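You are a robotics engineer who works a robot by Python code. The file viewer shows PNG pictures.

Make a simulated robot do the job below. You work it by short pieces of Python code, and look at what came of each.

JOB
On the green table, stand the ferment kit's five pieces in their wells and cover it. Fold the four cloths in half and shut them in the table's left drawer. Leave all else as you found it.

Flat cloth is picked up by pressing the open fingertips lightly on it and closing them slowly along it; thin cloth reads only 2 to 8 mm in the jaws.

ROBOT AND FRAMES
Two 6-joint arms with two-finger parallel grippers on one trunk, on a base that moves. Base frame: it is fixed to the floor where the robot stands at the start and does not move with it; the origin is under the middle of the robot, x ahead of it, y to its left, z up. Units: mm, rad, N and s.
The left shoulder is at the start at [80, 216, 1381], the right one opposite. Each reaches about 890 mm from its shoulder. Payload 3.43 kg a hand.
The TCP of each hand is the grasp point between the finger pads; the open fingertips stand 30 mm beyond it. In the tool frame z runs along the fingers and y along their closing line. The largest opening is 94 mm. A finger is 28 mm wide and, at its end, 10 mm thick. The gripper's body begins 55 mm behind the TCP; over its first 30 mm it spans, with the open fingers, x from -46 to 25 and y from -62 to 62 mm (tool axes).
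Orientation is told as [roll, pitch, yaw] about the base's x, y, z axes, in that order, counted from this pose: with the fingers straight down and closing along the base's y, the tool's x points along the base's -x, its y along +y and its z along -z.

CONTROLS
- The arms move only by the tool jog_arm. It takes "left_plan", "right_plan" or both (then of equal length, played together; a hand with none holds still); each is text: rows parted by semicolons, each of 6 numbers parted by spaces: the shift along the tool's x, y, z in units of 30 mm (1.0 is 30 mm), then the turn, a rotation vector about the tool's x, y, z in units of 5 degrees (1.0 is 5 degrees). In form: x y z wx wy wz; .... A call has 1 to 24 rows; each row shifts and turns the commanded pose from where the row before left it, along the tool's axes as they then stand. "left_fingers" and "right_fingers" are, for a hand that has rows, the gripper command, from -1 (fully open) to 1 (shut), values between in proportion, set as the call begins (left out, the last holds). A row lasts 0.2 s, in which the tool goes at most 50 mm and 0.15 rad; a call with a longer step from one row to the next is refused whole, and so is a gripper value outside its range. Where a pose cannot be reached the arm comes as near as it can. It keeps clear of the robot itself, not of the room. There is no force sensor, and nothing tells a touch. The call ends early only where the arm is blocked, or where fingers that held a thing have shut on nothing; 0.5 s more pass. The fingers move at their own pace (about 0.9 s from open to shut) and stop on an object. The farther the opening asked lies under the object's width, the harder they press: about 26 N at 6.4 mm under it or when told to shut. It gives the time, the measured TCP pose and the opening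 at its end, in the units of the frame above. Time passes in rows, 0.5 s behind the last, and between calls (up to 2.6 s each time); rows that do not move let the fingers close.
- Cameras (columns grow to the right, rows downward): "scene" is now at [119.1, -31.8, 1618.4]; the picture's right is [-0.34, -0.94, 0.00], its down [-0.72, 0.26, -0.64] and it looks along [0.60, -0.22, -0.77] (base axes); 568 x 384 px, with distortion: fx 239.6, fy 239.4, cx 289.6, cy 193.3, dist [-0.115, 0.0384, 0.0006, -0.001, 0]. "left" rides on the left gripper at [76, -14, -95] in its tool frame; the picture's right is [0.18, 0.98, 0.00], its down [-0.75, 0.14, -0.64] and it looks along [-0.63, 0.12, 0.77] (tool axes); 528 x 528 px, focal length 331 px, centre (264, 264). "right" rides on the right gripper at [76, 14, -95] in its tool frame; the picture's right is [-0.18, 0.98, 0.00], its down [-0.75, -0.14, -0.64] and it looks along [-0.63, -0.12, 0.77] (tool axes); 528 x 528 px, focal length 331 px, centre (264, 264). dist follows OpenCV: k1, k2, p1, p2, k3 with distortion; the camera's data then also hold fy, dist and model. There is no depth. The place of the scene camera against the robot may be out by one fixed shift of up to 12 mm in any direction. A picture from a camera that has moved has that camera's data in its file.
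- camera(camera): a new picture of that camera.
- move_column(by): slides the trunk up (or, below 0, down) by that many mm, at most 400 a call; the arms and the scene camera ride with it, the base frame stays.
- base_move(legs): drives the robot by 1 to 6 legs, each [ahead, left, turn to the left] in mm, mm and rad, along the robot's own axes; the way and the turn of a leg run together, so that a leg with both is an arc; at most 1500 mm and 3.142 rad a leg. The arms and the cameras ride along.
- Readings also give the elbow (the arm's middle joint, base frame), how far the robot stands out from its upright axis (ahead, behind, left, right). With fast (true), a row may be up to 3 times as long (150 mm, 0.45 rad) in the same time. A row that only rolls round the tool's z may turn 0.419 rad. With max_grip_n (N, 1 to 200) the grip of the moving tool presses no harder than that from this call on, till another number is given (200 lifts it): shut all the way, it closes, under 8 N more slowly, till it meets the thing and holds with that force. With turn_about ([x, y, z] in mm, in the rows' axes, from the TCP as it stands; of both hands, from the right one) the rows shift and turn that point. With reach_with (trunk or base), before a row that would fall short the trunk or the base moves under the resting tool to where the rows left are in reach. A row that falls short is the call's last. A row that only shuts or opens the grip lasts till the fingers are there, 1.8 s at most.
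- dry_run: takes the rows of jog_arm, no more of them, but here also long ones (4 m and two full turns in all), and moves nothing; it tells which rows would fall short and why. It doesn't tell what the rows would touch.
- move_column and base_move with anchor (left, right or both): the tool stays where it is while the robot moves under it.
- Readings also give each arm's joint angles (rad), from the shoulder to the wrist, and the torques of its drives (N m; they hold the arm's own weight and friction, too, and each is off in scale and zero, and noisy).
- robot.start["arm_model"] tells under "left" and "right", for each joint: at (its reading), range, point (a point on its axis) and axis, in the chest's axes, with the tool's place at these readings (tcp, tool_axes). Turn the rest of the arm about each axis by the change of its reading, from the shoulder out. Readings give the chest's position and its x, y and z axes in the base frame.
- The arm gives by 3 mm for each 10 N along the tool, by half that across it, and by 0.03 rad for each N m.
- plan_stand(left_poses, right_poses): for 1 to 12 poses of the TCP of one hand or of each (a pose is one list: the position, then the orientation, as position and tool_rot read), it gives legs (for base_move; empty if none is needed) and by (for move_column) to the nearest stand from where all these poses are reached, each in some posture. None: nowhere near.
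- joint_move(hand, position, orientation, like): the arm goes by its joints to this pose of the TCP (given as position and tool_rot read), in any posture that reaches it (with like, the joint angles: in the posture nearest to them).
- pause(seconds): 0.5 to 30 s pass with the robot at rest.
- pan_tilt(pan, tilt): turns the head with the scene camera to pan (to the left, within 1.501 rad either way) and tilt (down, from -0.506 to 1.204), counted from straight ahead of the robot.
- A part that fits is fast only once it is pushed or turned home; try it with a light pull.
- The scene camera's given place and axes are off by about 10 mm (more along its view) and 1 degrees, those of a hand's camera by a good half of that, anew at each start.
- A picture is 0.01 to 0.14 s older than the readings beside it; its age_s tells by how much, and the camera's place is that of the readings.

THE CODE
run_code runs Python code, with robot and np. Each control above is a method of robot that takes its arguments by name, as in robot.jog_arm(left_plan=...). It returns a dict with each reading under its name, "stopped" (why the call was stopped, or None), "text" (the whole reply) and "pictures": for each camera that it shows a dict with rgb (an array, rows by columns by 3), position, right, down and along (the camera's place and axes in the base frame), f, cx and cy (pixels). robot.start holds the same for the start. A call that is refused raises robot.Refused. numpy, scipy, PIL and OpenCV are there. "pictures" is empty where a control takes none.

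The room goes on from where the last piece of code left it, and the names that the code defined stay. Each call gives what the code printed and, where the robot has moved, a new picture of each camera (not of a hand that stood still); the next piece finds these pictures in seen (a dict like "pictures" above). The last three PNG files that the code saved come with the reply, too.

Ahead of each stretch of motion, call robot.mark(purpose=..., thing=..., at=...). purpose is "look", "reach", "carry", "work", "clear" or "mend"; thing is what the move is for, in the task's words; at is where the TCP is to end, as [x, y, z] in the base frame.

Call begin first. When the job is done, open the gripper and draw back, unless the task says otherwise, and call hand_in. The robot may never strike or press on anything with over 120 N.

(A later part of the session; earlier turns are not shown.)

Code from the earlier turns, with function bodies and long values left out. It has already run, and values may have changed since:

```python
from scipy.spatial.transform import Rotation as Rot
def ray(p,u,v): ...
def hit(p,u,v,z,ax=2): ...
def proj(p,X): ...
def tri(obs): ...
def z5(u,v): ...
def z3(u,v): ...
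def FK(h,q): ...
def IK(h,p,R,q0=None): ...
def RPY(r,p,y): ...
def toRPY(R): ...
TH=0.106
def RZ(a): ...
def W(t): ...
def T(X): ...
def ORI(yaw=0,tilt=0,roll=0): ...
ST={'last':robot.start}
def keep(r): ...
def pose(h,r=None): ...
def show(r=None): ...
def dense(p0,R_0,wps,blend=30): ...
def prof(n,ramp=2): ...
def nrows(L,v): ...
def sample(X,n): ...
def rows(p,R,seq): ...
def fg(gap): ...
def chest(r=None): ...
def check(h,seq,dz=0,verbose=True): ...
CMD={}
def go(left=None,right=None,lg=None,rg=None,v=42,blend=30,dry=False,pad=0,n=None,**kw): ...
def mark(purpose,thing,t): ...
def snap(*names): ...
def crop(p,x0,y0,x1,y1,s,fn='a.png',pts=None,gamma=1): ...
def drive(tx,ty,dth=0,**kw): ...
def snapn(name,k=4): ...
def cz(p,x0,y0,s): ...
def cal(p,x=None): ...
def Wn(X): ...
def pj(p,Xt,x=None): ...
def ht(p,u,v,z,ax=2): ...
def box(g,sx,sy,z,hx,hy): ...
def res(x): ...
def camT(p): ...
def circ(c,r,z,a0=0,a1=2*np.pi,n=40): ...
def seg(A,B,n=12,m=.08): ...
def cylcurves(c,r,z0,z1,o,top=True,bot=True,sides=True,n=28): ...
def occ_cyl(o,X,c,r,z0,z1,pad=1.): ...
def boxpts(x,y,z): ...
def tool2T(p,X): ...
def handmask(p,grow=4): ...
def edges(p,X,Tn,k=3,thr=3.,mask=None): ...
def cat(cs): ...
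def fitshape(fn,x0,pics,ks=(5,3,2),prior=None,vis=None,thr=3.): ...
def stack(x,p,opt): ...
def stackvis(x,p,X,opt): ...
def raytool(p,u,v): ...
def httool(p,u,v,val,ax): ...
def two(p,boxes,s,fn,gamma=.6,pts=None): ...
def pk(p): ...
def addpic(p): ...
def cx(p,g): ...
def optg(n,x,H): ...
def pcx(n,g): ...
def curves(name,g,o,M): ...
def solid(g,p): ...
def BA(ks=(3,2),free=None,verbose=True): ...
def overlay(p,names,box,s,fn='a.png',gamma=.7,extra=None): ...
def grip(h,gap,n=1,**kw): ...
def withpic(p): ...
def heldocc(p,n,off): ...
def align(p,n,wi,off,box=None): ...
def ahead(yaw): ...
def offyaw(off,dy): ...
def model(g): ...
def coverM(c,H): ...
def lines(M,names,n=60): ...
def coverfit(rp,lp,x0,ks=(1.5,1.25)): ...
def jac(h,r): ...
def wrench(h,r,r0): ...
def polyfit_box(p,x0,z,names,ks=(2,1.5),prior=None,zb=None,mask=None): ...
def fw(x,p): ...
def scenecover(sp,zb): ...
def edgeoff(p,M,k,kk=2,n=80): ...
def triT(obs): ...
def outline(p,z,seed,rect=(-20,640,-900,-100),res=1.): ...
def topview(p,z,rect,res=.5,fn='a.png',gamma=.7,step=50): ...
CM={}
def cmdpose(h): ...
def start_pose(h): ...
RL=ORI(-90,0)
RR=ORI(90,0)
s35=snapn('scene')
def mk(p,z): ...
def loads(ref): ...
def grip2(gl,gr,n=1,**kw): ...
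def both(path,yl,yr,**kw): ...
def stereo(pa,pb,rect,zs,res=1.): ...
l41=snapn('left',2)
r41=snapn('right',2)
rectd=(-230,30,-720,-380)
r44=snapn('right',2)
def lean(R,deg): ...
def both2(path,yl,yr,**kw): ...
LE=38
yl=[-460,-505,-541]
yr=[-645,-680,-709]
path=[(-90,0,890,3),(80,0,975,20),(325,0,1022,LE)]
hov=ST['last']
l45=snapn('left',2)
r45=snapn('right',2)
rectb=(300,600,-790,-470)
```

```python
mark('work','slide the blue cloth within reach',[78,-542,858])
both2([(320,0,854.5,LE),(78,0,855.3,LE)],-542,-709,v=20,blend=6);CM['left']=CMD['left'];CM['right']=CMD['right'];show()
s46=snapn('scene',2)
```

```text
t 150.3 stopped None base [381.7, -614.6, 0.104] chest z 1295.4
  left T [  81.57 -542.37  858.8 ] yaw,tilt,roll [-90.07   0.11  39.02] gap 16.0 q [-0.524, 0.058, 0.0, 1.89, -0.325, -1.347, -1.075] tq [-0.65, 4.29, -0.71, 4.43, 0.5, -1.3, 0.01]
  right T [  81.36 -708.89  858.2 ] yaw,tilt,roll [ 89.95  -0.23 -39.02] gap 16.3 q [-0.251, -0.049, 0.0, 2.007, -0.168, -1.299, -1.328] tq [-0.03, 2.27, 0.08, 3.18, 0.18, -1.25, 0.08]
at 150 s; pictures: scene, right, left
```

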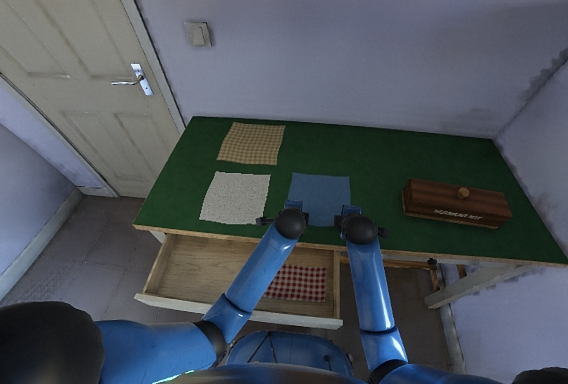

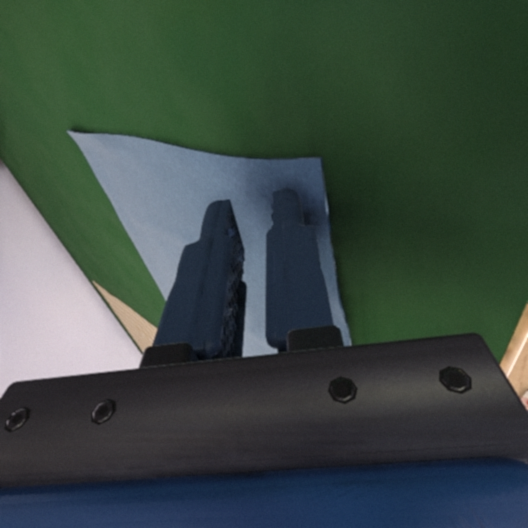

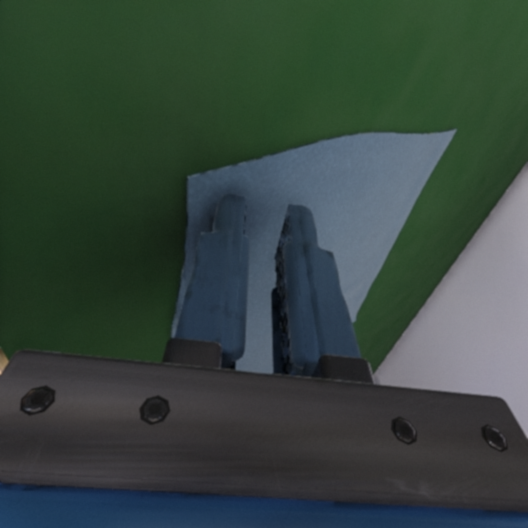

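```python
mark('reach','blue cloth',[177,-540,853])
both2([(84,0,880,LE-3),(140,0,897,14),(176,0,895,0)],-541,-708,v=36,blend=10);CM.clear();show()
hov=ST['last'];l47=snapn('left',2);r47=snapn('right',2)
rectb=(30,320,-790,-470);topview(l47,823.3,rectb,.4,'a.png');topview(r47,823.3,rectb,.4,'b.png')
```

```text
t 152.6 stopped None base [381.6, -614.6, 0.104] chest z 1295.4
  left T [ 175.7  -540.52  894.3 ] yaw,tilt,roll [-90.18  -0.     0.11] gap 17.9 q [-0.326, 0.679, 0.0, 1.204, 0.0, -1.881, -1.25] tq [0.14, 20.07, -0.63, 7.58, -0.1, -0.1, 0.02]
  right T [ 176.35 -708.33  894.9 ] yaw,tilt,roll [90.13 -0.29 -0.11] gap 17.9 q [-0.15, 0.607, 0.0, 1.335, -0.005, -1.943, -1.422] tq [-0.03, 19.36, -0.19, 6.06, 0.01, 0.17, 0.16]
at 153 s; pictures: scene, right, left, a.png, b.png
```

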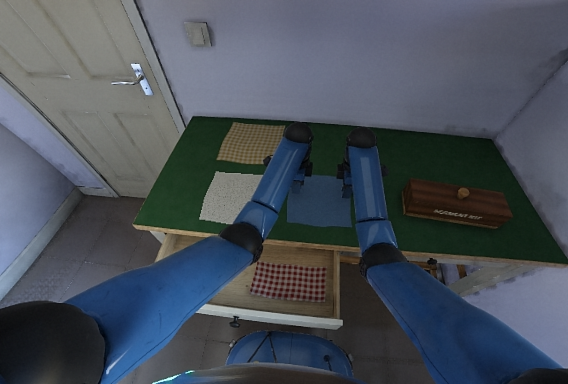

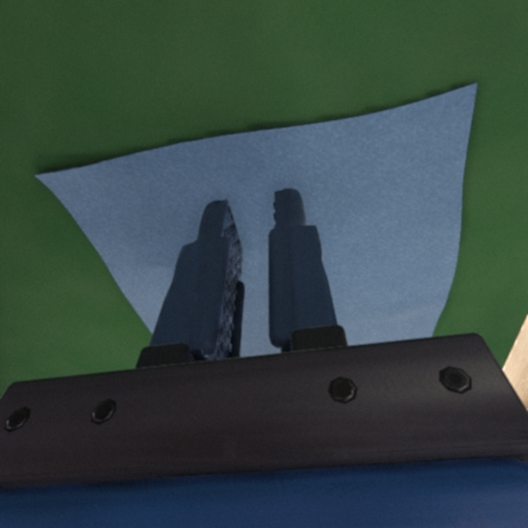

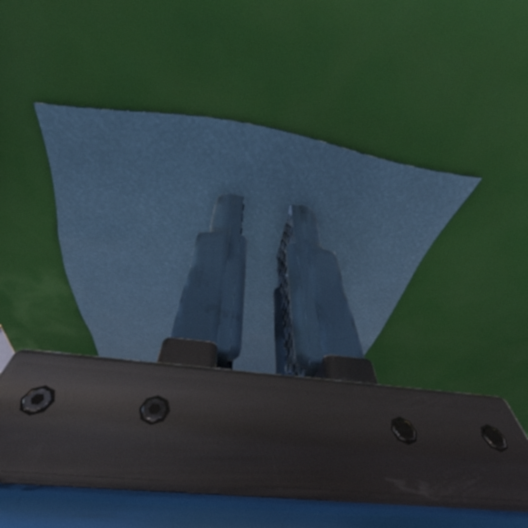

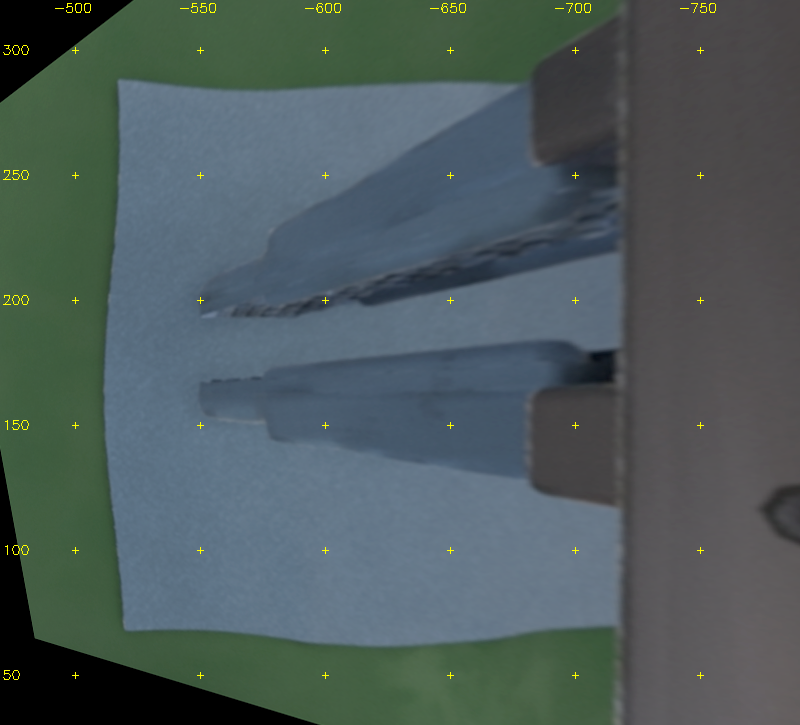

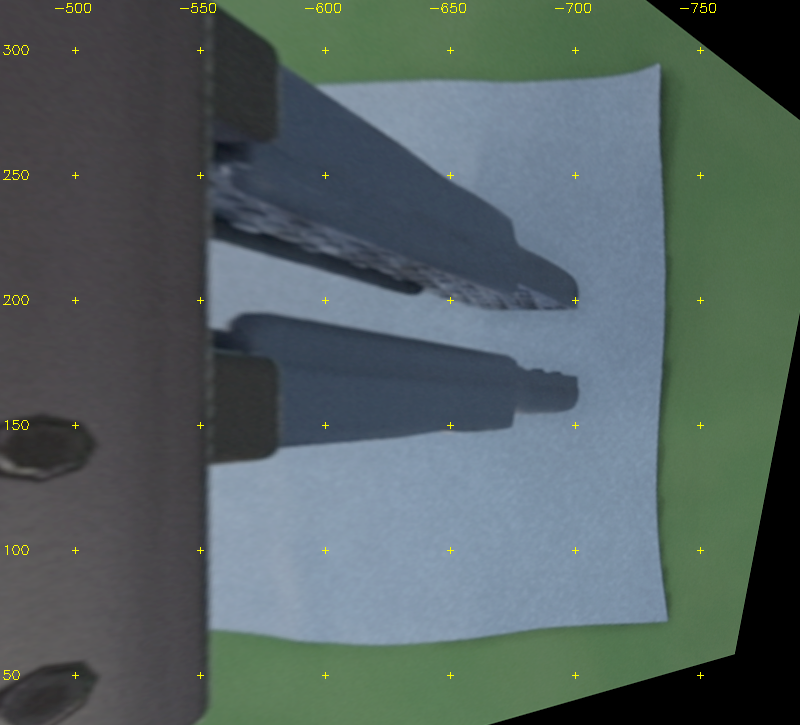

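```python
def pinch(PL,PR,what,gap=50):
    mark('reach',what,PL)
    go(left=[(PL+[0,0,20],RL),(PL,RL)],right=[(PR+[0,0,20],RR),(PR,RR)],v=11,blend=8,lg=gap,rg=gap);loads(hov)
    CM['left']=CMD['left'];CM['right']=CMD['right']
    mark('work',what,PL)
    grip2(0,0,max_grip_n=7);show();loads(hov)
pinch(np.array([177.6,-540,849.8]),np.array([180,-707,849.3]),'blue cloth')
l48=snapn('left',2);r48=snapn('right',2);topview(l48,823.3,rectb,.4,'a.png');topview(r48,823.3,rectb,.4,'b.png')
```

```text
left F [-2.86  2.03  9.22] dz 4.2 z 854.0 gap 50.2
right F [ 3.72 -0.31  5.7 ] dz 3.9 z 853.2 gap 50.2
t 159.9 stopped None base [381.6, -614.6, 0.104] chest z 1295.4
  left T [ 177.41 -540.5   854.  ] yaw,tilt,roll [-89.78  -0.     0.4 ] gap 2.7 q [-0.326, 0.668, 0.0, 1.094, -0.003, -1.758, -1.244] tq [0.09, 15.88, -0.63, 5.38, -0.01, -0.02, -0.02]
  right T [ 179.81 -705.99  853.2 ] yaw,tilt,roll [89.84 -0.    0.  ] gap 3.4 q [-0.15, 0.599, 0.0, 1.215, 0.0, -1.815, -1.414] tq [0.77, 15.48, 0.03, 4.15, -0.32, 0.28, 0.1]
left F [ 0.59 -0.18  7.2 ] dz 4.2 z 854.0 gap 2.7
right F [1.27 1.78 6.57] dz 3.9 z 853.2 gap 3.4
at 160 s; pictures: scene, right, left, a.png, b.png
```

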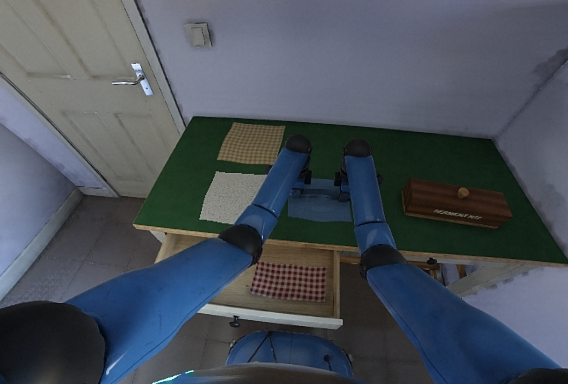

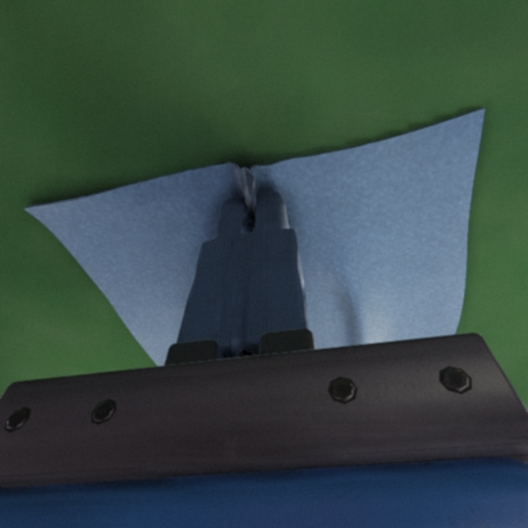

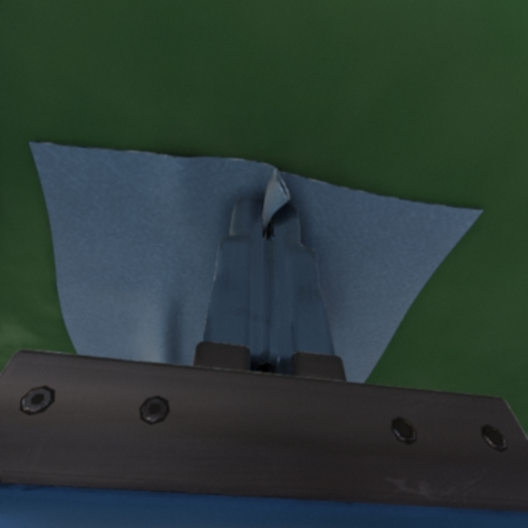

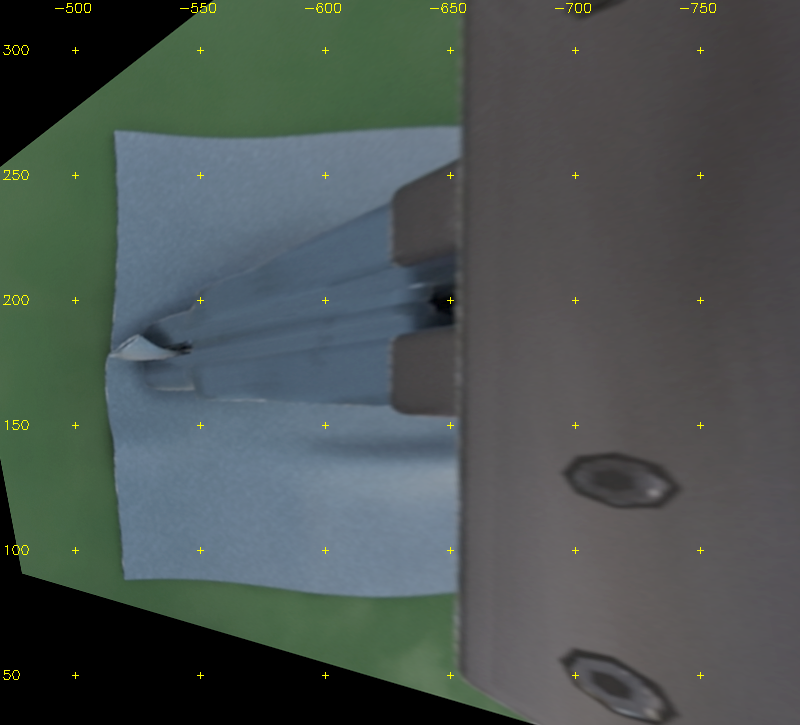

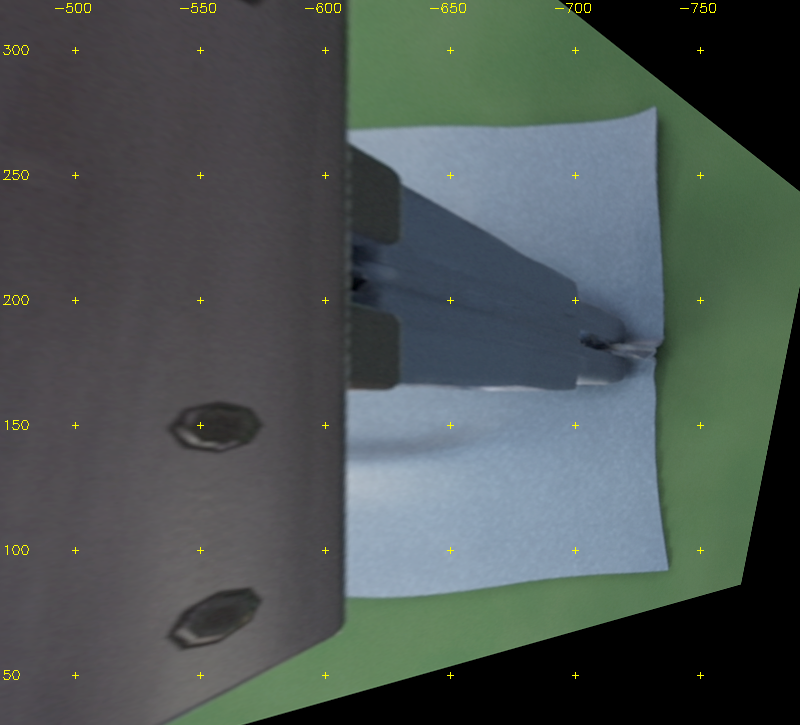

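```python
mark('work','fold the blue cloth',[178,-540,980])
keep(robot.move_column(by=130));CM.clear();show()
l49=snapn('left',1);r49=snapn('right',1)
assert ST['last']['left_finger_gap']>1 and ST['last']['right_finger_gap']>1
YL,YR=-463.5,-630.5
path=[(60,0,974),(-32,0,968),(-34,0,836)];yl=[YL-30,YL,YL];yr=[YR-30,YR,YR]
p2=[(x,dy,z,0) for x,dy,z in path]
sq=both2(p2,yl,yr,dry=True,v=26,blend=14);assert all(check(h,sq[h])[0]<2.5 for h in sq)
mark('carry','folded blue cloth into the left drawer',[-128,YL,732])
both2(p2,yl,yr,v=26,blend=14,lg=0,rg=0,max_grip_n=20);show()
```

```text
t 162.1 stopped None base [381.6, -614.6, 0.104] chest z 1425.2
  left T [ 178.19 -540.69  979.5 ] yaw,tilt,roll [-89.78  -0.     0.11] gap 2.7 q [-0.325, 0.667, 0.0, 1.086, -0.002, -1.751, -1.244] tq [0.65, 20.37, -0.48, 7.39, -0.14, -0.05, -0.1]
  right T [ 179.98 -706.31  977.7 ] yaw,tilt,roll [89.73 -0.11  0.23] gap 3.4 q [-0.152, 0.595, 0.0, 1.21, -0.002, -1.806, -1.414] tq [0.08, 20.01, 0.15, 6.88, -0.08, -0.02, 0.09]
rows 17
   left row 8 short by 3 [  -0.16 -473.88  970.08] [-0.31  0.12  0.    1.9  -0.   -2.01 -1.27]
   left row 9 short by 4 [ -22.81 -466.5   968.28] [-0.31  0.05  0.    1.98 -0.   -2.01 -1.27]
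left worst 4.1 q end [-0.31 -0.02  0.    1.64 -0.   -1.62 -1.27] max dq 0.12553327884126975
   right row 8 short by 1 [   0.32 -641.04  970.11] [-0.39  0.15  0.    1.86  0.   -2.01 -1.18]
   right row 9 short by 3 [ -22.46 -633.61  968.37] [-0.43  0.1   0.    1.92 -0.   -2.01 -1.14]
right worst 2.5 q end [-0.45  0.03  0.    1.58 -0.   -1.61 -1.12] max dq 0.10130843630327857
left hand would fall short: row 10 (row 10: joint 5 at its end (1 is at the shoulder); short by 24.0 mm and 0.0 rad; another posture of the arm reaches the last pose; with reach_with the robot looks for a place from which the rows are in reach)
   left row 8 short by 3 [  -0.16 -473.88  970.08] [-0.31  0.12  0.    1.9  -0.   -2.01 -1.27]
   left row 9 short by 4 [ -22.81 -466.5   968.28] [-0.31  0.05  0.    1.98 -0.   -2.01 -1.27]
Traceback (most recent call last):
  File "code78", line 9, in <module>
    sq=both2(p2,yl,yr,dry=True,v=26,blend=14);assert all(check(h,sq[h])[0]<2.5 for h in sq)
                                                     ~~~^^^^^^^^^^^^^^^^^^^^^^^^^^^^^^^^^^^
AssertionError
at 162 s; pictures: scene, right, left
```

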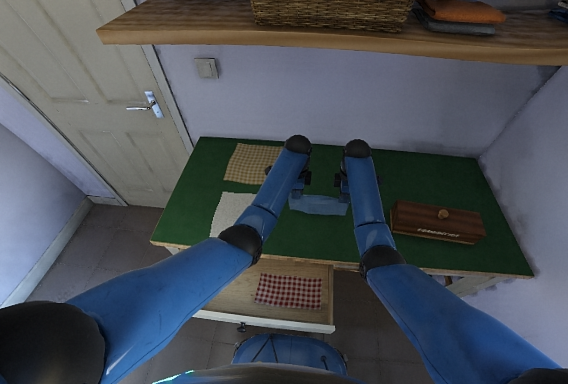

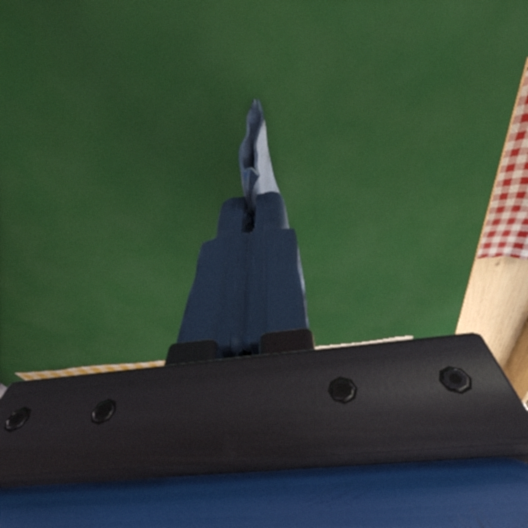

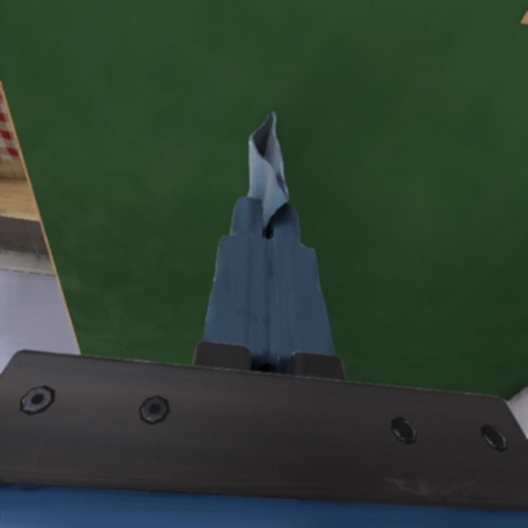

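```python
p2=[(60,0,974,7),(-36,0,968,9),(-34,0,836,0)]
sq=both2(p2,yl,yr,dry=True,v=26,blend=14);assert all(check(h,sq[h])[0]<1.5 for h in sq)
mark('carry','folded blue cloth into the left drawer',[-128,YL,732])
both2(p2,yl,yr,v=26,blend=14,lg=0,rg=0,max_grip_n=20);show()
```

```text
rows 17
left worst 0.0 q end [-0.31 -0.02  0.    1.64 -0.   -1.62 -1.27] max dq 0.14615342296554523
right worst 0.0 q end [-0.45  0.03  0.    1.58 -0.   -1.61 -1.12] max dq 0.12165421350453154
every row is in reach
t 166.3 stopped None base [381.6, -614.6, 0.104] chest z 1425.2
  left T [ -35.12 -463.38  836.6 ] yaw,tilt,roll [-90.3   -0.11   0.11] gap 2.3 q [-0.309, -0.026, 0.0, 1.649, -0.002, -1.623, -1.269] tq [0.45, 8.96, -0.52, 7.48, -0.51, -0.16, -0.02]
  right T [ -33.54 -630.89  836.7 ] yaw,tilt,roll [90.01  0.17 -0.52] gap 2.7 q [-0.447, 0.026, 0.0, 1.59, 0.0, -1.607, -1.122] tq [0.59, 9.51, -0.12, 6.04, -0.46, 0.01, 0.1]
at 167 s; pictures: scene, right, left
```

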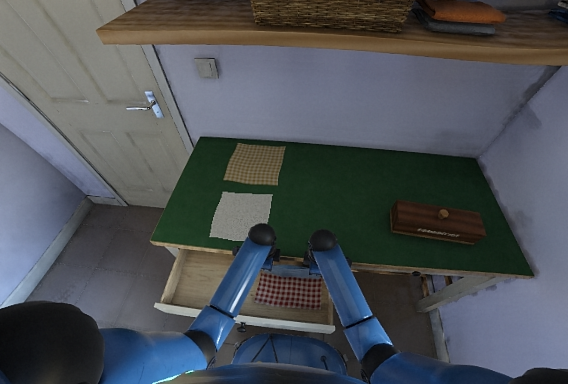

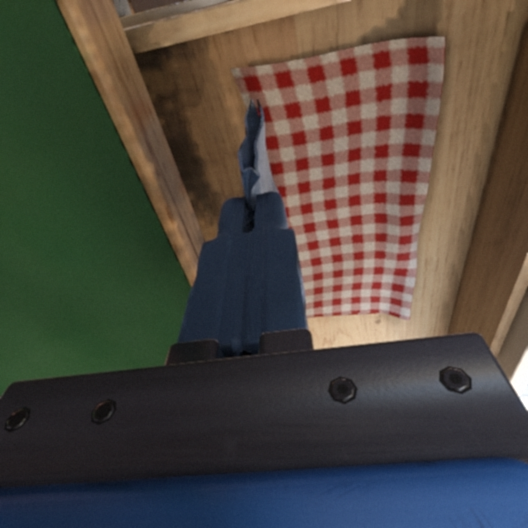

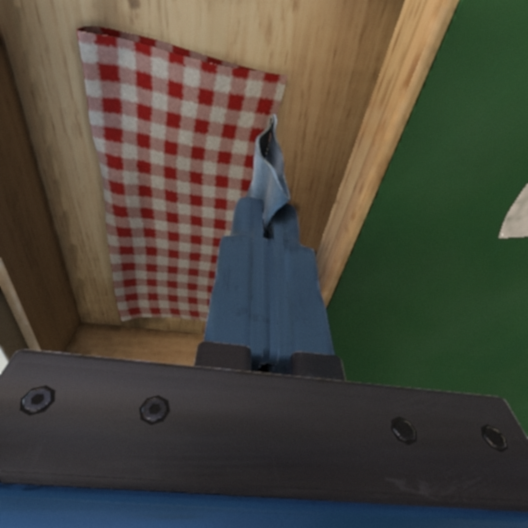

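```python
both([(-36,0,810),(-66,0,787),(-125,0,733)],YL,YR,v=16,blend=6);show()
l50=snapn('left',2);r50=snapn('right',2)
topview(r50,693,rectd,.4,'a.png');topview(l50,693,rectd,.4,'b.png')
```

```text
t 169.5 stopped None base [381.6, -614.6, 0.104] chest z 1425.2
  left T [-125.01 -464.18  733.5 ] yaw,tilt,roll [-89.78  -0.11   0.  ] gap 2.3 q [-0.415, -0.19, 0.0, 1.48, -0.002, -1.29, -1.154] tq [-0.21, 4.76, -0.5, 7.01, -0.32, -0.21, 0.0]
  right T [-125.86 -630.93  733.4 ] yaw,tilt,roll [89.9   0.23  0.52] gap 2.7 q [-0.581, -0.122, 0.0, 1.415, 0.007, -1.299, -0.988] tq [0.15, 5.93, 0.05, 5.79, -0.17, -0.09, 0.07]
at 170 s; pictures: scene, right, left, a.png, b.png
```

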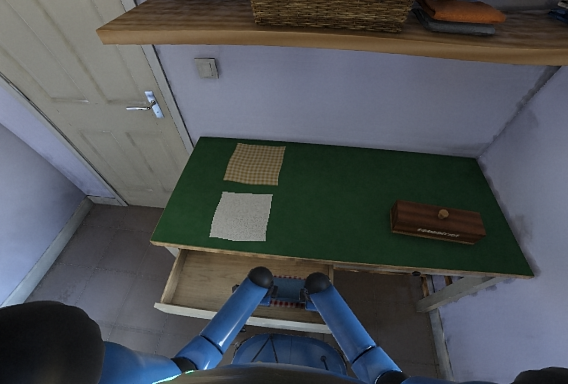

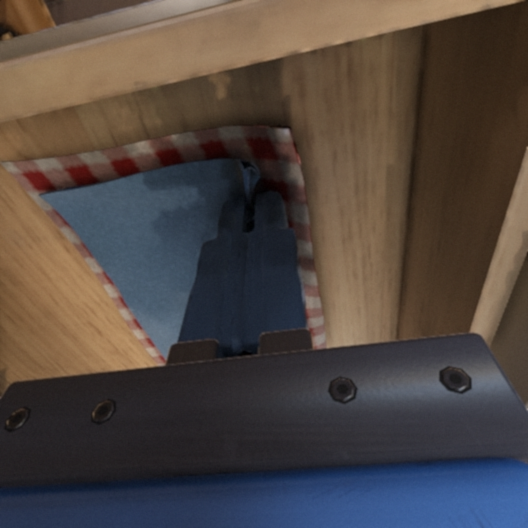

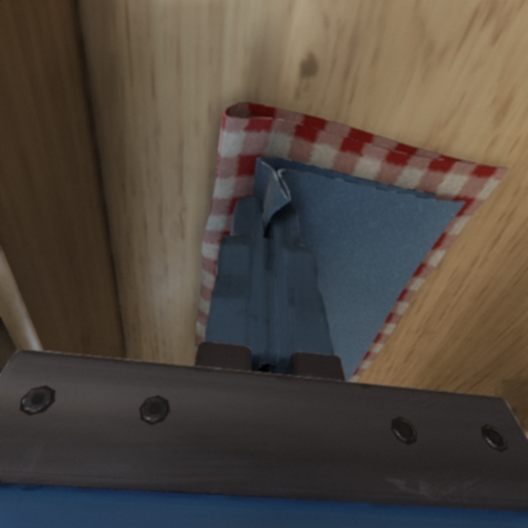

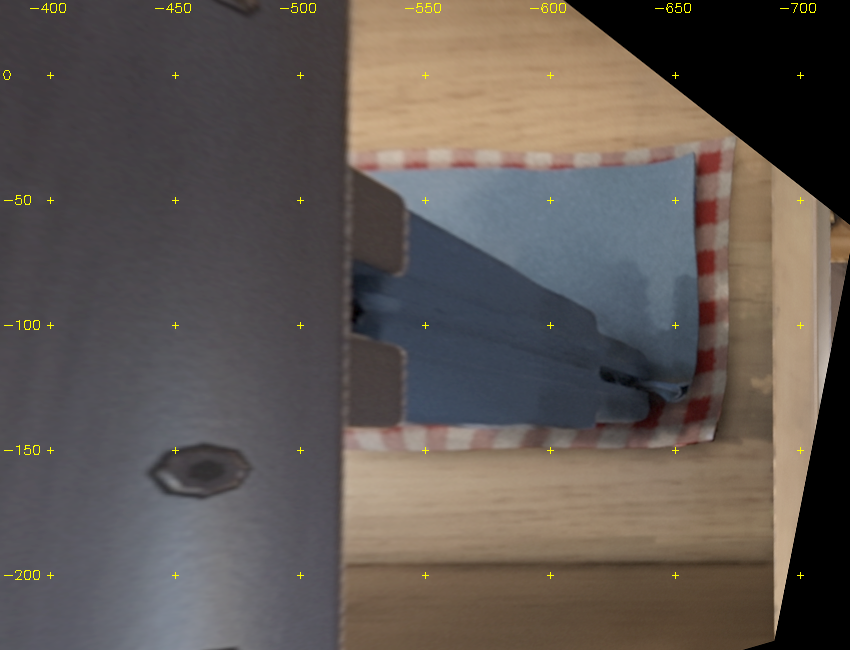

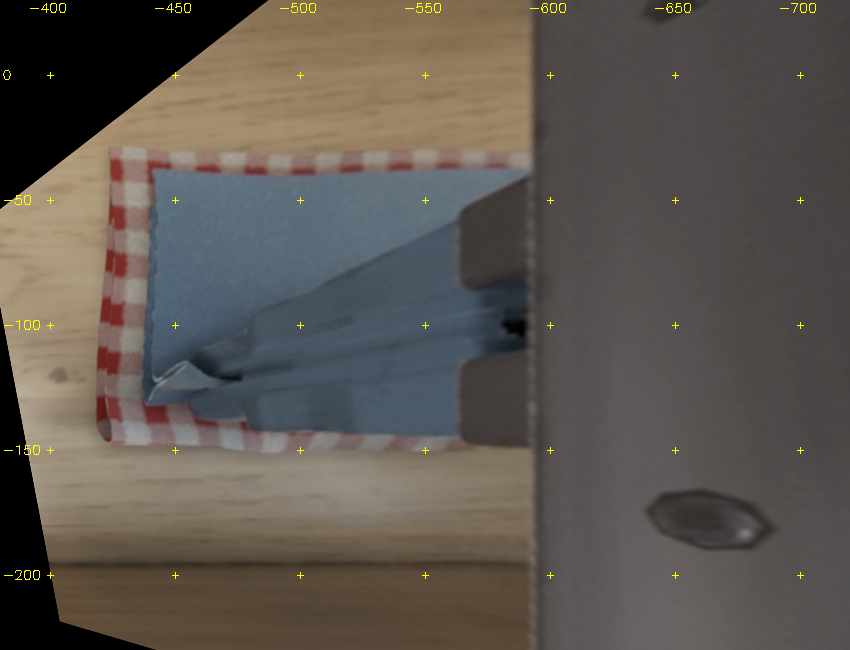

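```python
mark('clear','folded blue cloth',[-130,YL,815])
grip2(18,18)
both([(-140,0,735),(-154,0,743),(-150,0,778),(-130,0,815)],YL,YR,v=14,blend=5);show()
l51=snapn('left',2);r51=snapn('right',2);s51=snapn('scene',3)
topview(r51,694,rectd,.4,'a.png',gamma=.55);topview(l51,694,rectd,.4,'b.png',gamma=.55)
```

```text
t 172.9 stopped None base [381.6, -614.6, 0.104] chest z 1425.2
  left T [-130.   -462.84  815.3 ] yaw,tilt,roll [-90.3   0.4   0. ] gap 18.2 q [-0.412, -0.267, 0.0, 1.812, 0.007, -1.541, -1.166] tq [-0.11, 4.34, -0.66, 7.48, -0.13, 0.05, 0.02]
  right T [-129.67 -629.92  815.6 ] yaw,tilt,roll [89.9  -0.23 -0.11] gap 17.9 q [-0.6, -0.19, 0.0, 1.747, -0.003, -1.557, -0.967] tq [-0.42, 5.33, 0.06, 6.29, -0.06, 0.02, 0.16]
at 173 s; pictures: scene, right, left, a.png, b.png
```

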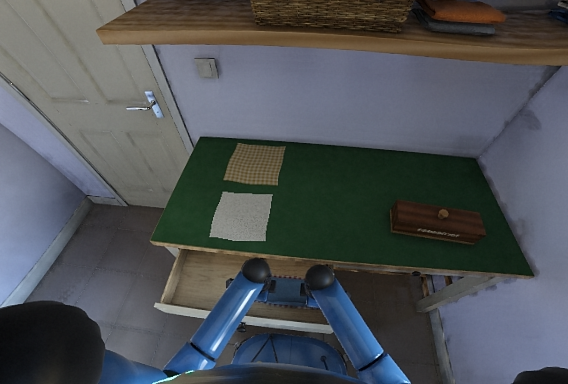

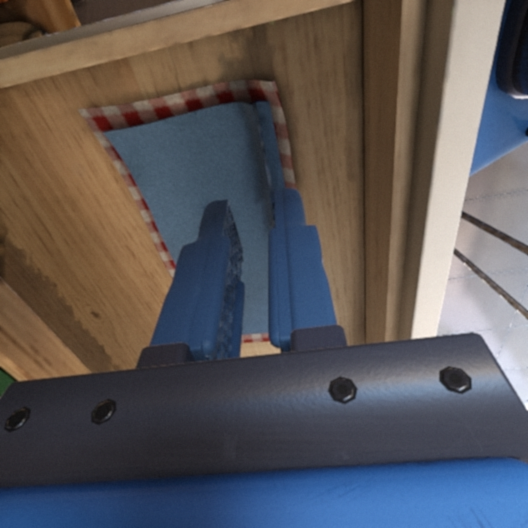

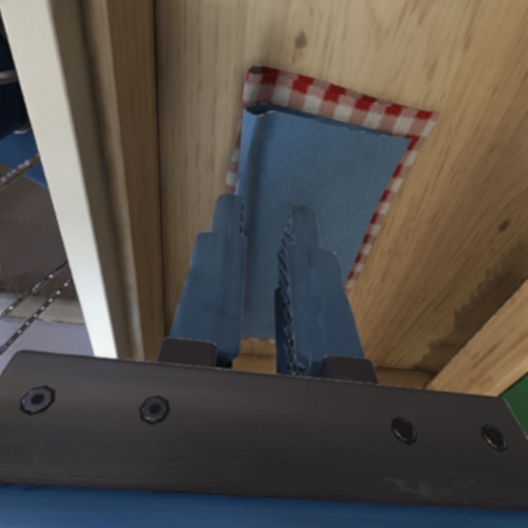

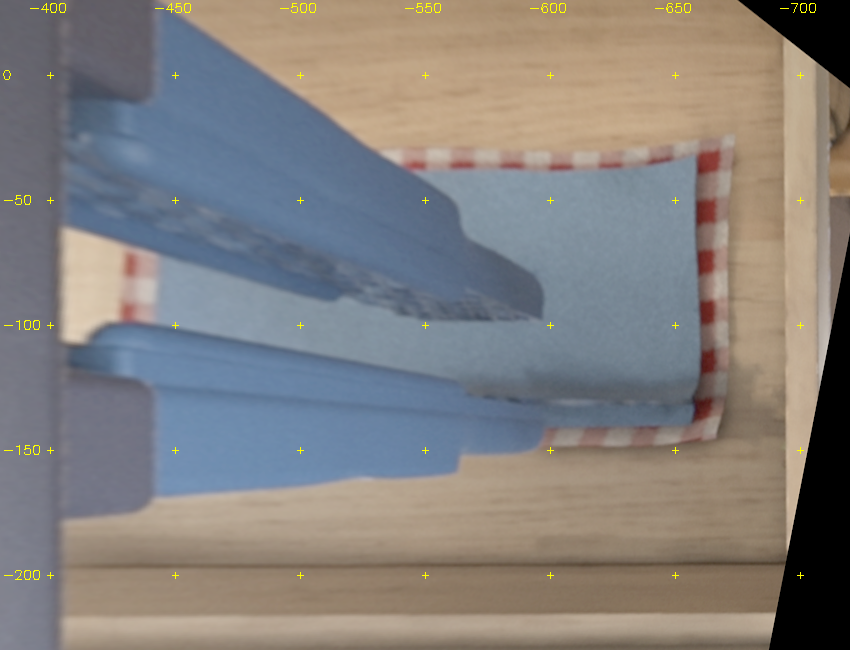

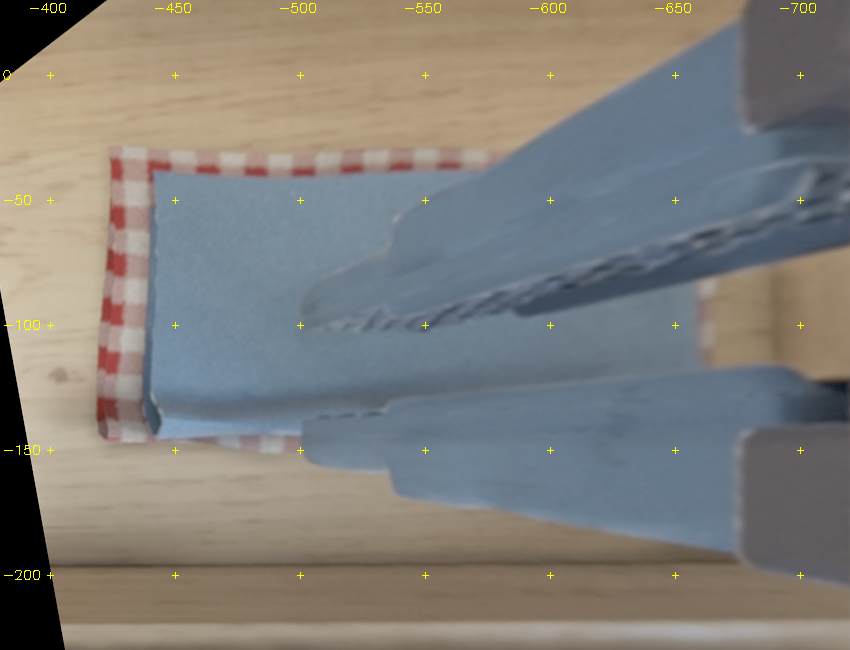

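```python
crop(s35,215,315,365,384,9,'a.png',gamma=.5)
def plane(p,a,b):
    o,d1=ray(cal(p),*a);_,d2=ray(cal(p),*b);n=np.cross(d1,d2);n/=np.linalg.norm(n);return n@RZ(TH),T(o)
def rodat(pls,z):
    A_=np.array([n[:2] for n,o in pls]);b_=np.array([n@o-n[2]*z for n,o in pls]);x,res,*_=np.linalg.lstsq(A_,b_,rcond=None);return x,res
RA=[plane(r41,(356,179),(527,296)),plane(r44,(454,226),(527,268)),plane(r51,(463,215),(527,249))]
RB=[plane(r41,(356,197),(527,373)),plane(r44,(447,260),(527,337)),plane(r51,(455,253),(527,316))]
LA=[plane(l41,(163,76),(0,126))];LB=[plane(l41,(163,117),(0,268))];LC=[plane(l41,(165,209),(0,358))];LD=[plane(l41,(165,214),(50,350))]
for nm,pl in dict(RA=RA,RB=RB,RA_LA=RA+LA,RA_LB=RA+LB,RB_LA=RB+LA,RB_LB=RB+LB,RA_LC=RA+LC,RB_LD=RB+LD,RA_LD=RA+LD,RB_LC=RB+LC).items():
    print(nm,[ (z,)+tuple(np.round(np.r_[rodat(pl,z)[0],rodat(pl,z)[1]]).tolist()) for z in (300,500,727)])
print([ht(s35,268,335,z) for z in (250,300,350)])
```

```text
RA [(300, -249.0, -446.0, 13.0), (500, -278.0, -484.0, 4.0), (727, -312.0, -528.0, 0.0)]
RB [(300, -228.0, -467.0, 28.0), (500, -277.0, -457.0, 4.0), (727, -334.0, -447.0, 3.0)]
RA_LA [(300, -223.0, -468.0, 20.0), (500, -290.0, -475.0, 5.0), (727, -366.0, -482.0, 32.0)]
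RA_LB [(300, -224.0, -467.0, 20.0), (500, -266.0, -495.0, 5.0), (727, -313.0, -527.0, 0.0)]
RB_LA [(300, -226.0, -469.0, 28.0), (500, -271.0, -466.0, 5.0), (727, -322.0, -461.0, 4.0)]
RB_LB [(300, -226.0, -469.0, 28.0), (500, -256.0, -485.0, 10.0), (727, -290.0, -502.0, 25.0)]
RA_LC [(300, -138.0, -540.0, 151.0), (500, -202.0, -549.0, 69.0), (727, -275.0, -559.0, 16.0)]
RB_LD [(300, -171.0, -539.0, 67.0), (500, -211.0, -542.0, 57.0), (727, -256.0, -546.0, 74.0)]
RA_LD [(300, -160.0, -522.0, 102.0), (500, -210.0, -542.0, 56.0), (727, -268.0, -565.0, 22.0)]
RB_LC [(300, -154.0, -561.0, 93.0), (500, -204.0, -551.0, 68.0), (727, -260.0, -540.0, 66.0)]
[array([-220.02, -452.74,  250.  ]), array([-223.54, -456.83,  300.  ]), array([-227.05, -460.92,  350.  ])]
at 173 s; pictures: a.png
```

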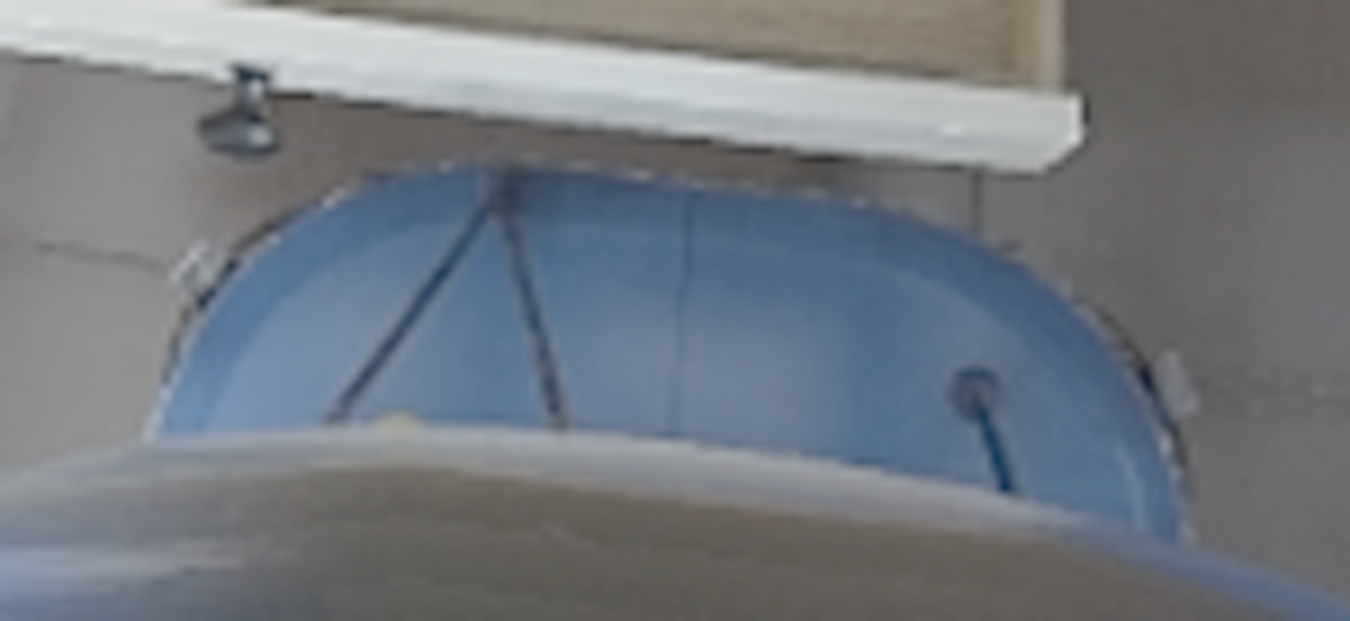

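```python
mark('reach','white cloth',[152,-241,900])
path=[(-95,0,885,0),(20,0,915,0),(152,0,902,0)]
sq=both2(path,[-470,-500,-525],[-637,-667,-693],dry=True,v=44,blend=30);assert all(check(h,sq[h])[0]<1.5 for h in sq)
both2(path,[-470,-500,-525],[-637,-667,-693],v=44,blend=30,lg=50,rg=50)
s52=snapn('scene',3)
keep(robot.base_move(legs=[[0.,284.,0.]]));show()
hov=ST['last'];l53=snapn('left',2);r53=snapn('right',2)
rectw=(10,300,-490,-170);topview(l53,823.3,rectw,.4,'a.png');topview(r53,823.3,rectw,.4,'b.png')
```

```text
rows 10
left worst 0.0 q end [-0.31  0.56  0.    1.02 -0.   -1.59 -1.26] max dq 0.2104018314355387
right worst 0.0 q end [-0.18  0.5   0.    1.13  0.   -1.63 -1.38] max dq 0.183949623487911
every row is in reach
t 178.0 stopped None base [347.1, -330.4, 0.109] chest z 1425.2
  left T [ 151.55 -237.27  901.3 ] yaw,tilt,roll [-89.67  -0.    -0.11] gap 50.2 q [-0.311, 0.565, 0.0, 1.018, 0.0, -1.587, -1.258] tq [-0.26, 18.45, -0.71, 7.95, -0.04, -0.06, -0.03]
  right T [ 151.07 -405.26  901.9 ] yaw,tilt,roll [90.53 -0.    0.  ] gap 49.8 q [-0.187, 0.499, 0.0, 1.131, 0.002, -1.63, -1.389] tq [0.08, 18.14, -0.02, 6.36, -0.12, 0.09, 0.13]
at 178 s; pictures: scene, right, left, a.png, b.png
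```

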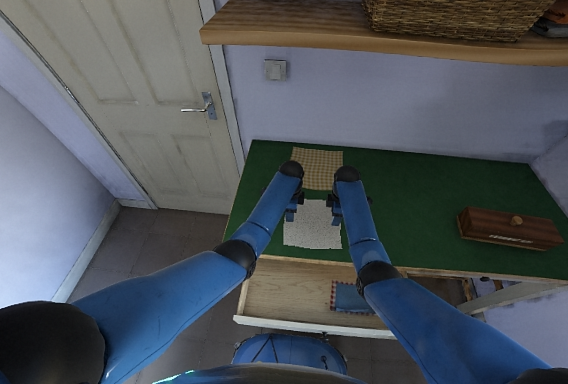

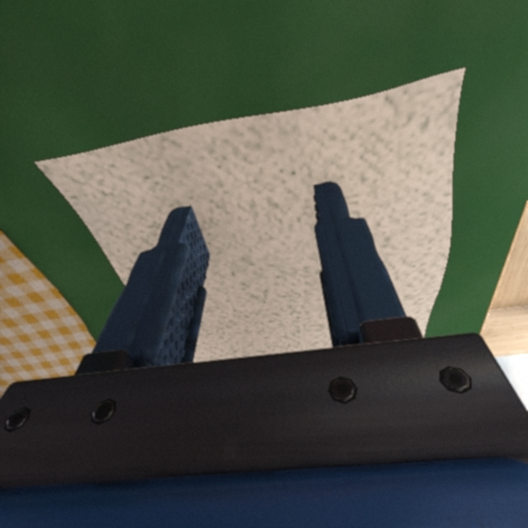

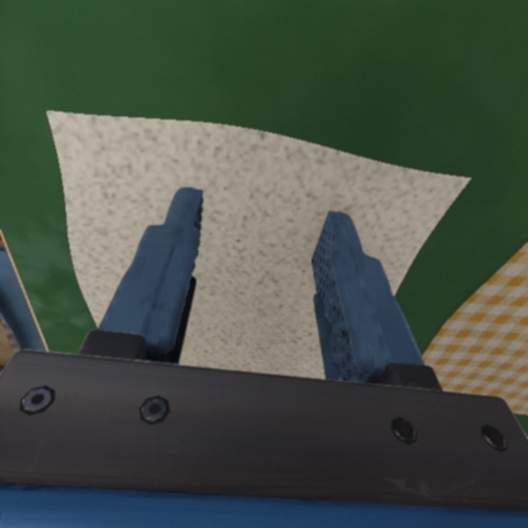

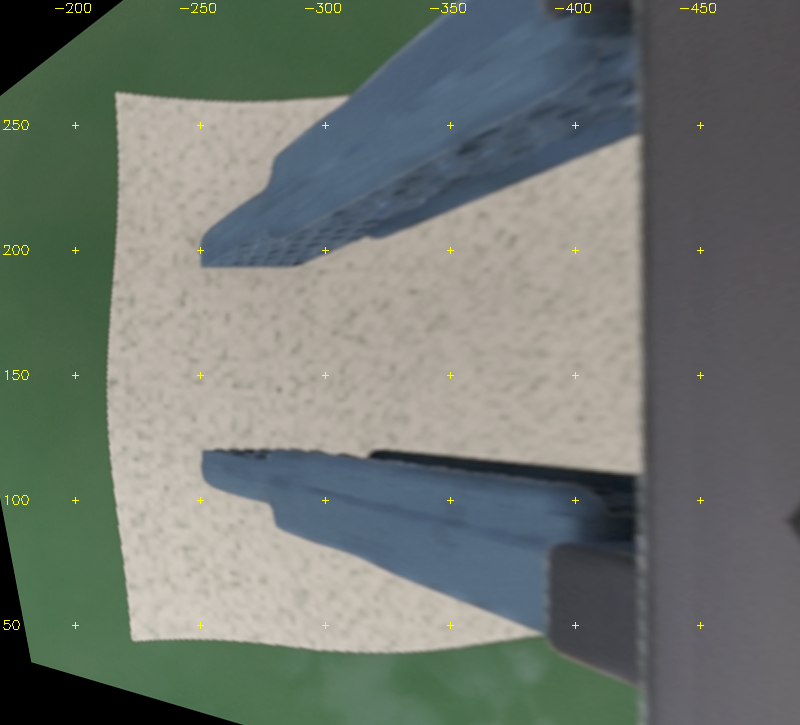

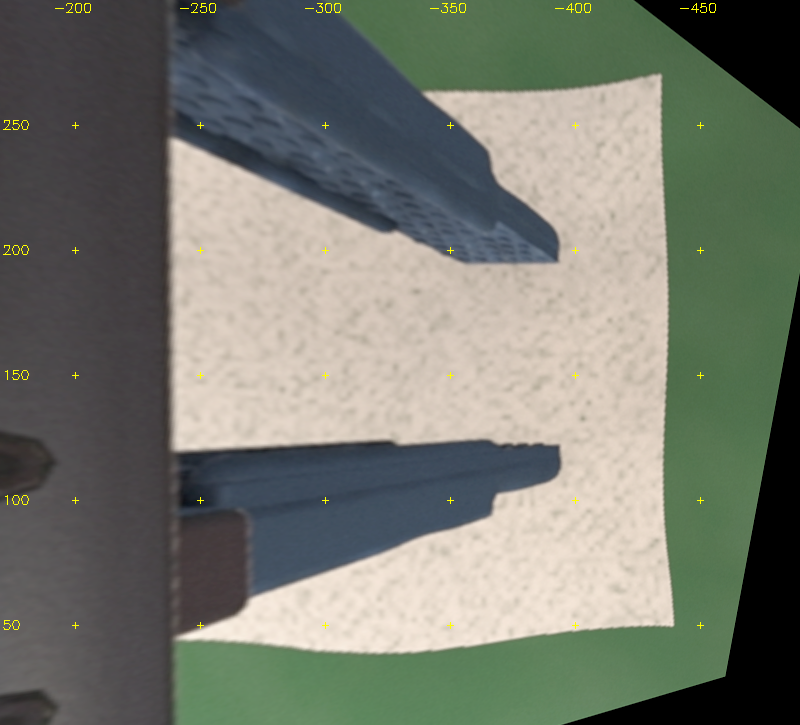

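```python
pinch(np.array([153,-241,849.8]),np.array([157.8,-408,849.3]),'white cloth')
l54=snapn('left',2);r54=snapn('right',2);topview(l54,823.3,rectw,.4,'a.png');topview(r54,823.3,rectw,.4,'b.png')
```

```text
left F [-8.47  3.03 10.79] dz 3.8 z 853.6 gap 50.2
right F [-7.47 -1.84  8.62] dz 3.6 z 852.9 gap 49.8
t 184.1 stopped None base [347.1, -330.6, 0.109] chest z 1425.3
  left T [ 152.57 -242.8   853.6 ] yaw,tilt,roll [-90.18   0.23   0.4 ] gap 6.8 q [-0.316, 0.616, 0.0, 0.777, 0.002, -1.388, -1.26] tq [0.9, 15.82, -0.68, 5.51, -0.39, -0.01, 0.03]
  right T [ 156.8  -409.09  852.9 ] yaw,tilt,roll [90.13  0.11 -0.17] gap 1.9 q [-0.18, 0.552, 0.0, 0.885, 0.002, -1.435, -1.391] tq [1.19, 15.73, 0.17, 4.89, -0.38, 0.48, 0.08]
left F [-8.93  0.78 10.76] dz 3.8 z 853.6 gap 6.8
right F [-2.06  1.84  6.43] dz 3.6 z 852.9 gap 1.9
at 184 s; pictures: scene, right, left, a.png, b.png
```

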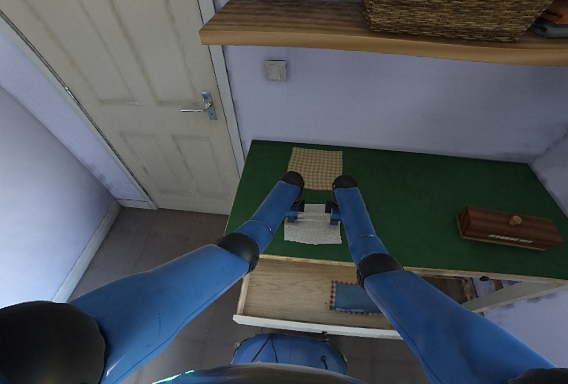

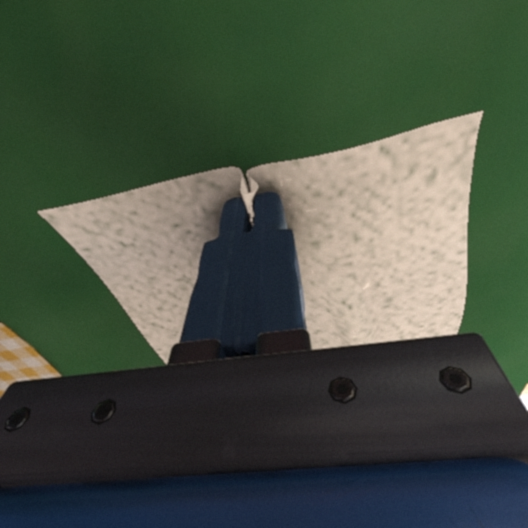

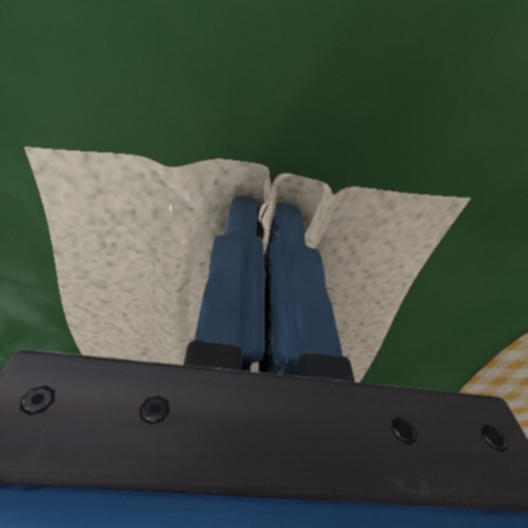

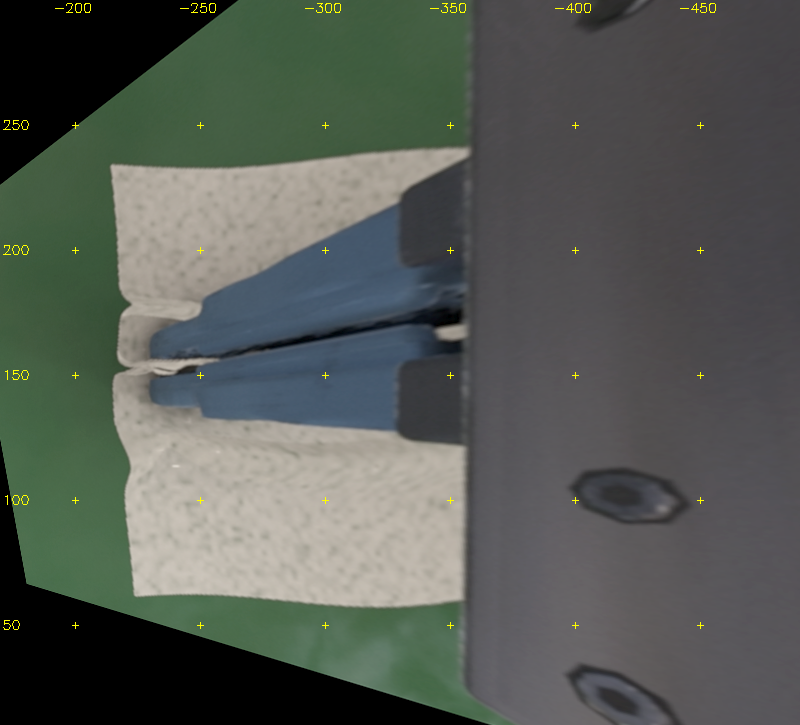

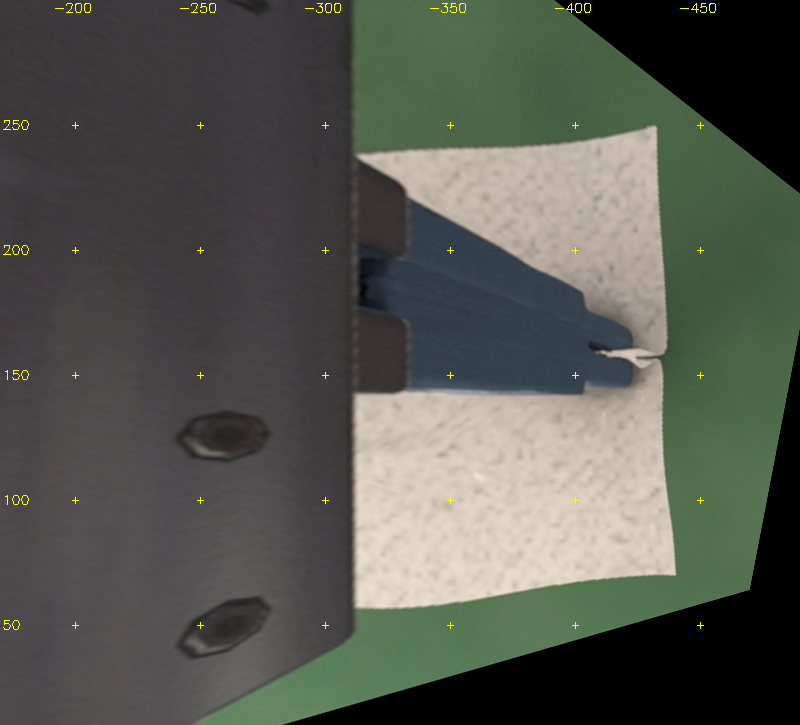

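```python
mark('work','fold the white cloth',[140,-241,975])
go(left=[([153,-241,880],RL),([140,-241,975],RL)],right=[([157,-408,880],RR),([141,-408,975],RR)],lg=0,rg=0,v=20,max_grip_n=20);CM.clear();show()
l55=snapn('left',2);r55=snapn('right',2);s55=snapn('scene');crop(s55,250,150,390,280,8,'b.png',gamma=.8)
crop(l55,200,70,340,260,5,'a.png',gamma=.8)
```

```text
t 186.2 stopped None base [347.1, -330.6, 0.109] chest z 1425.2
  left T [ 139.77 -243.05  974.9 ] yaw,tilt,roll [-90.07  -0.11  -0.11] gap 1.9 q [-0.325, 0.538, 0.0, 1.297, -0.002, -1.836, -1.251] tq [-0.26, 18.13, -0.66, 7.16, -0.12, -0.07, -0.02]
  right T [ 141.23 -409.84  975.1 ] yaw,tilt,roll [90.01  0.11 -0.23] gap 1.9 q [-0.183, 0.48, 0.0, 1.393, 0.0, -1.871, -1.384] tq [0.12, 18.26, 0.04, 6.23, -0.07, 0.0, 0.09]
at 186 s; pictures: scene, right, left, b.png, a.png
```

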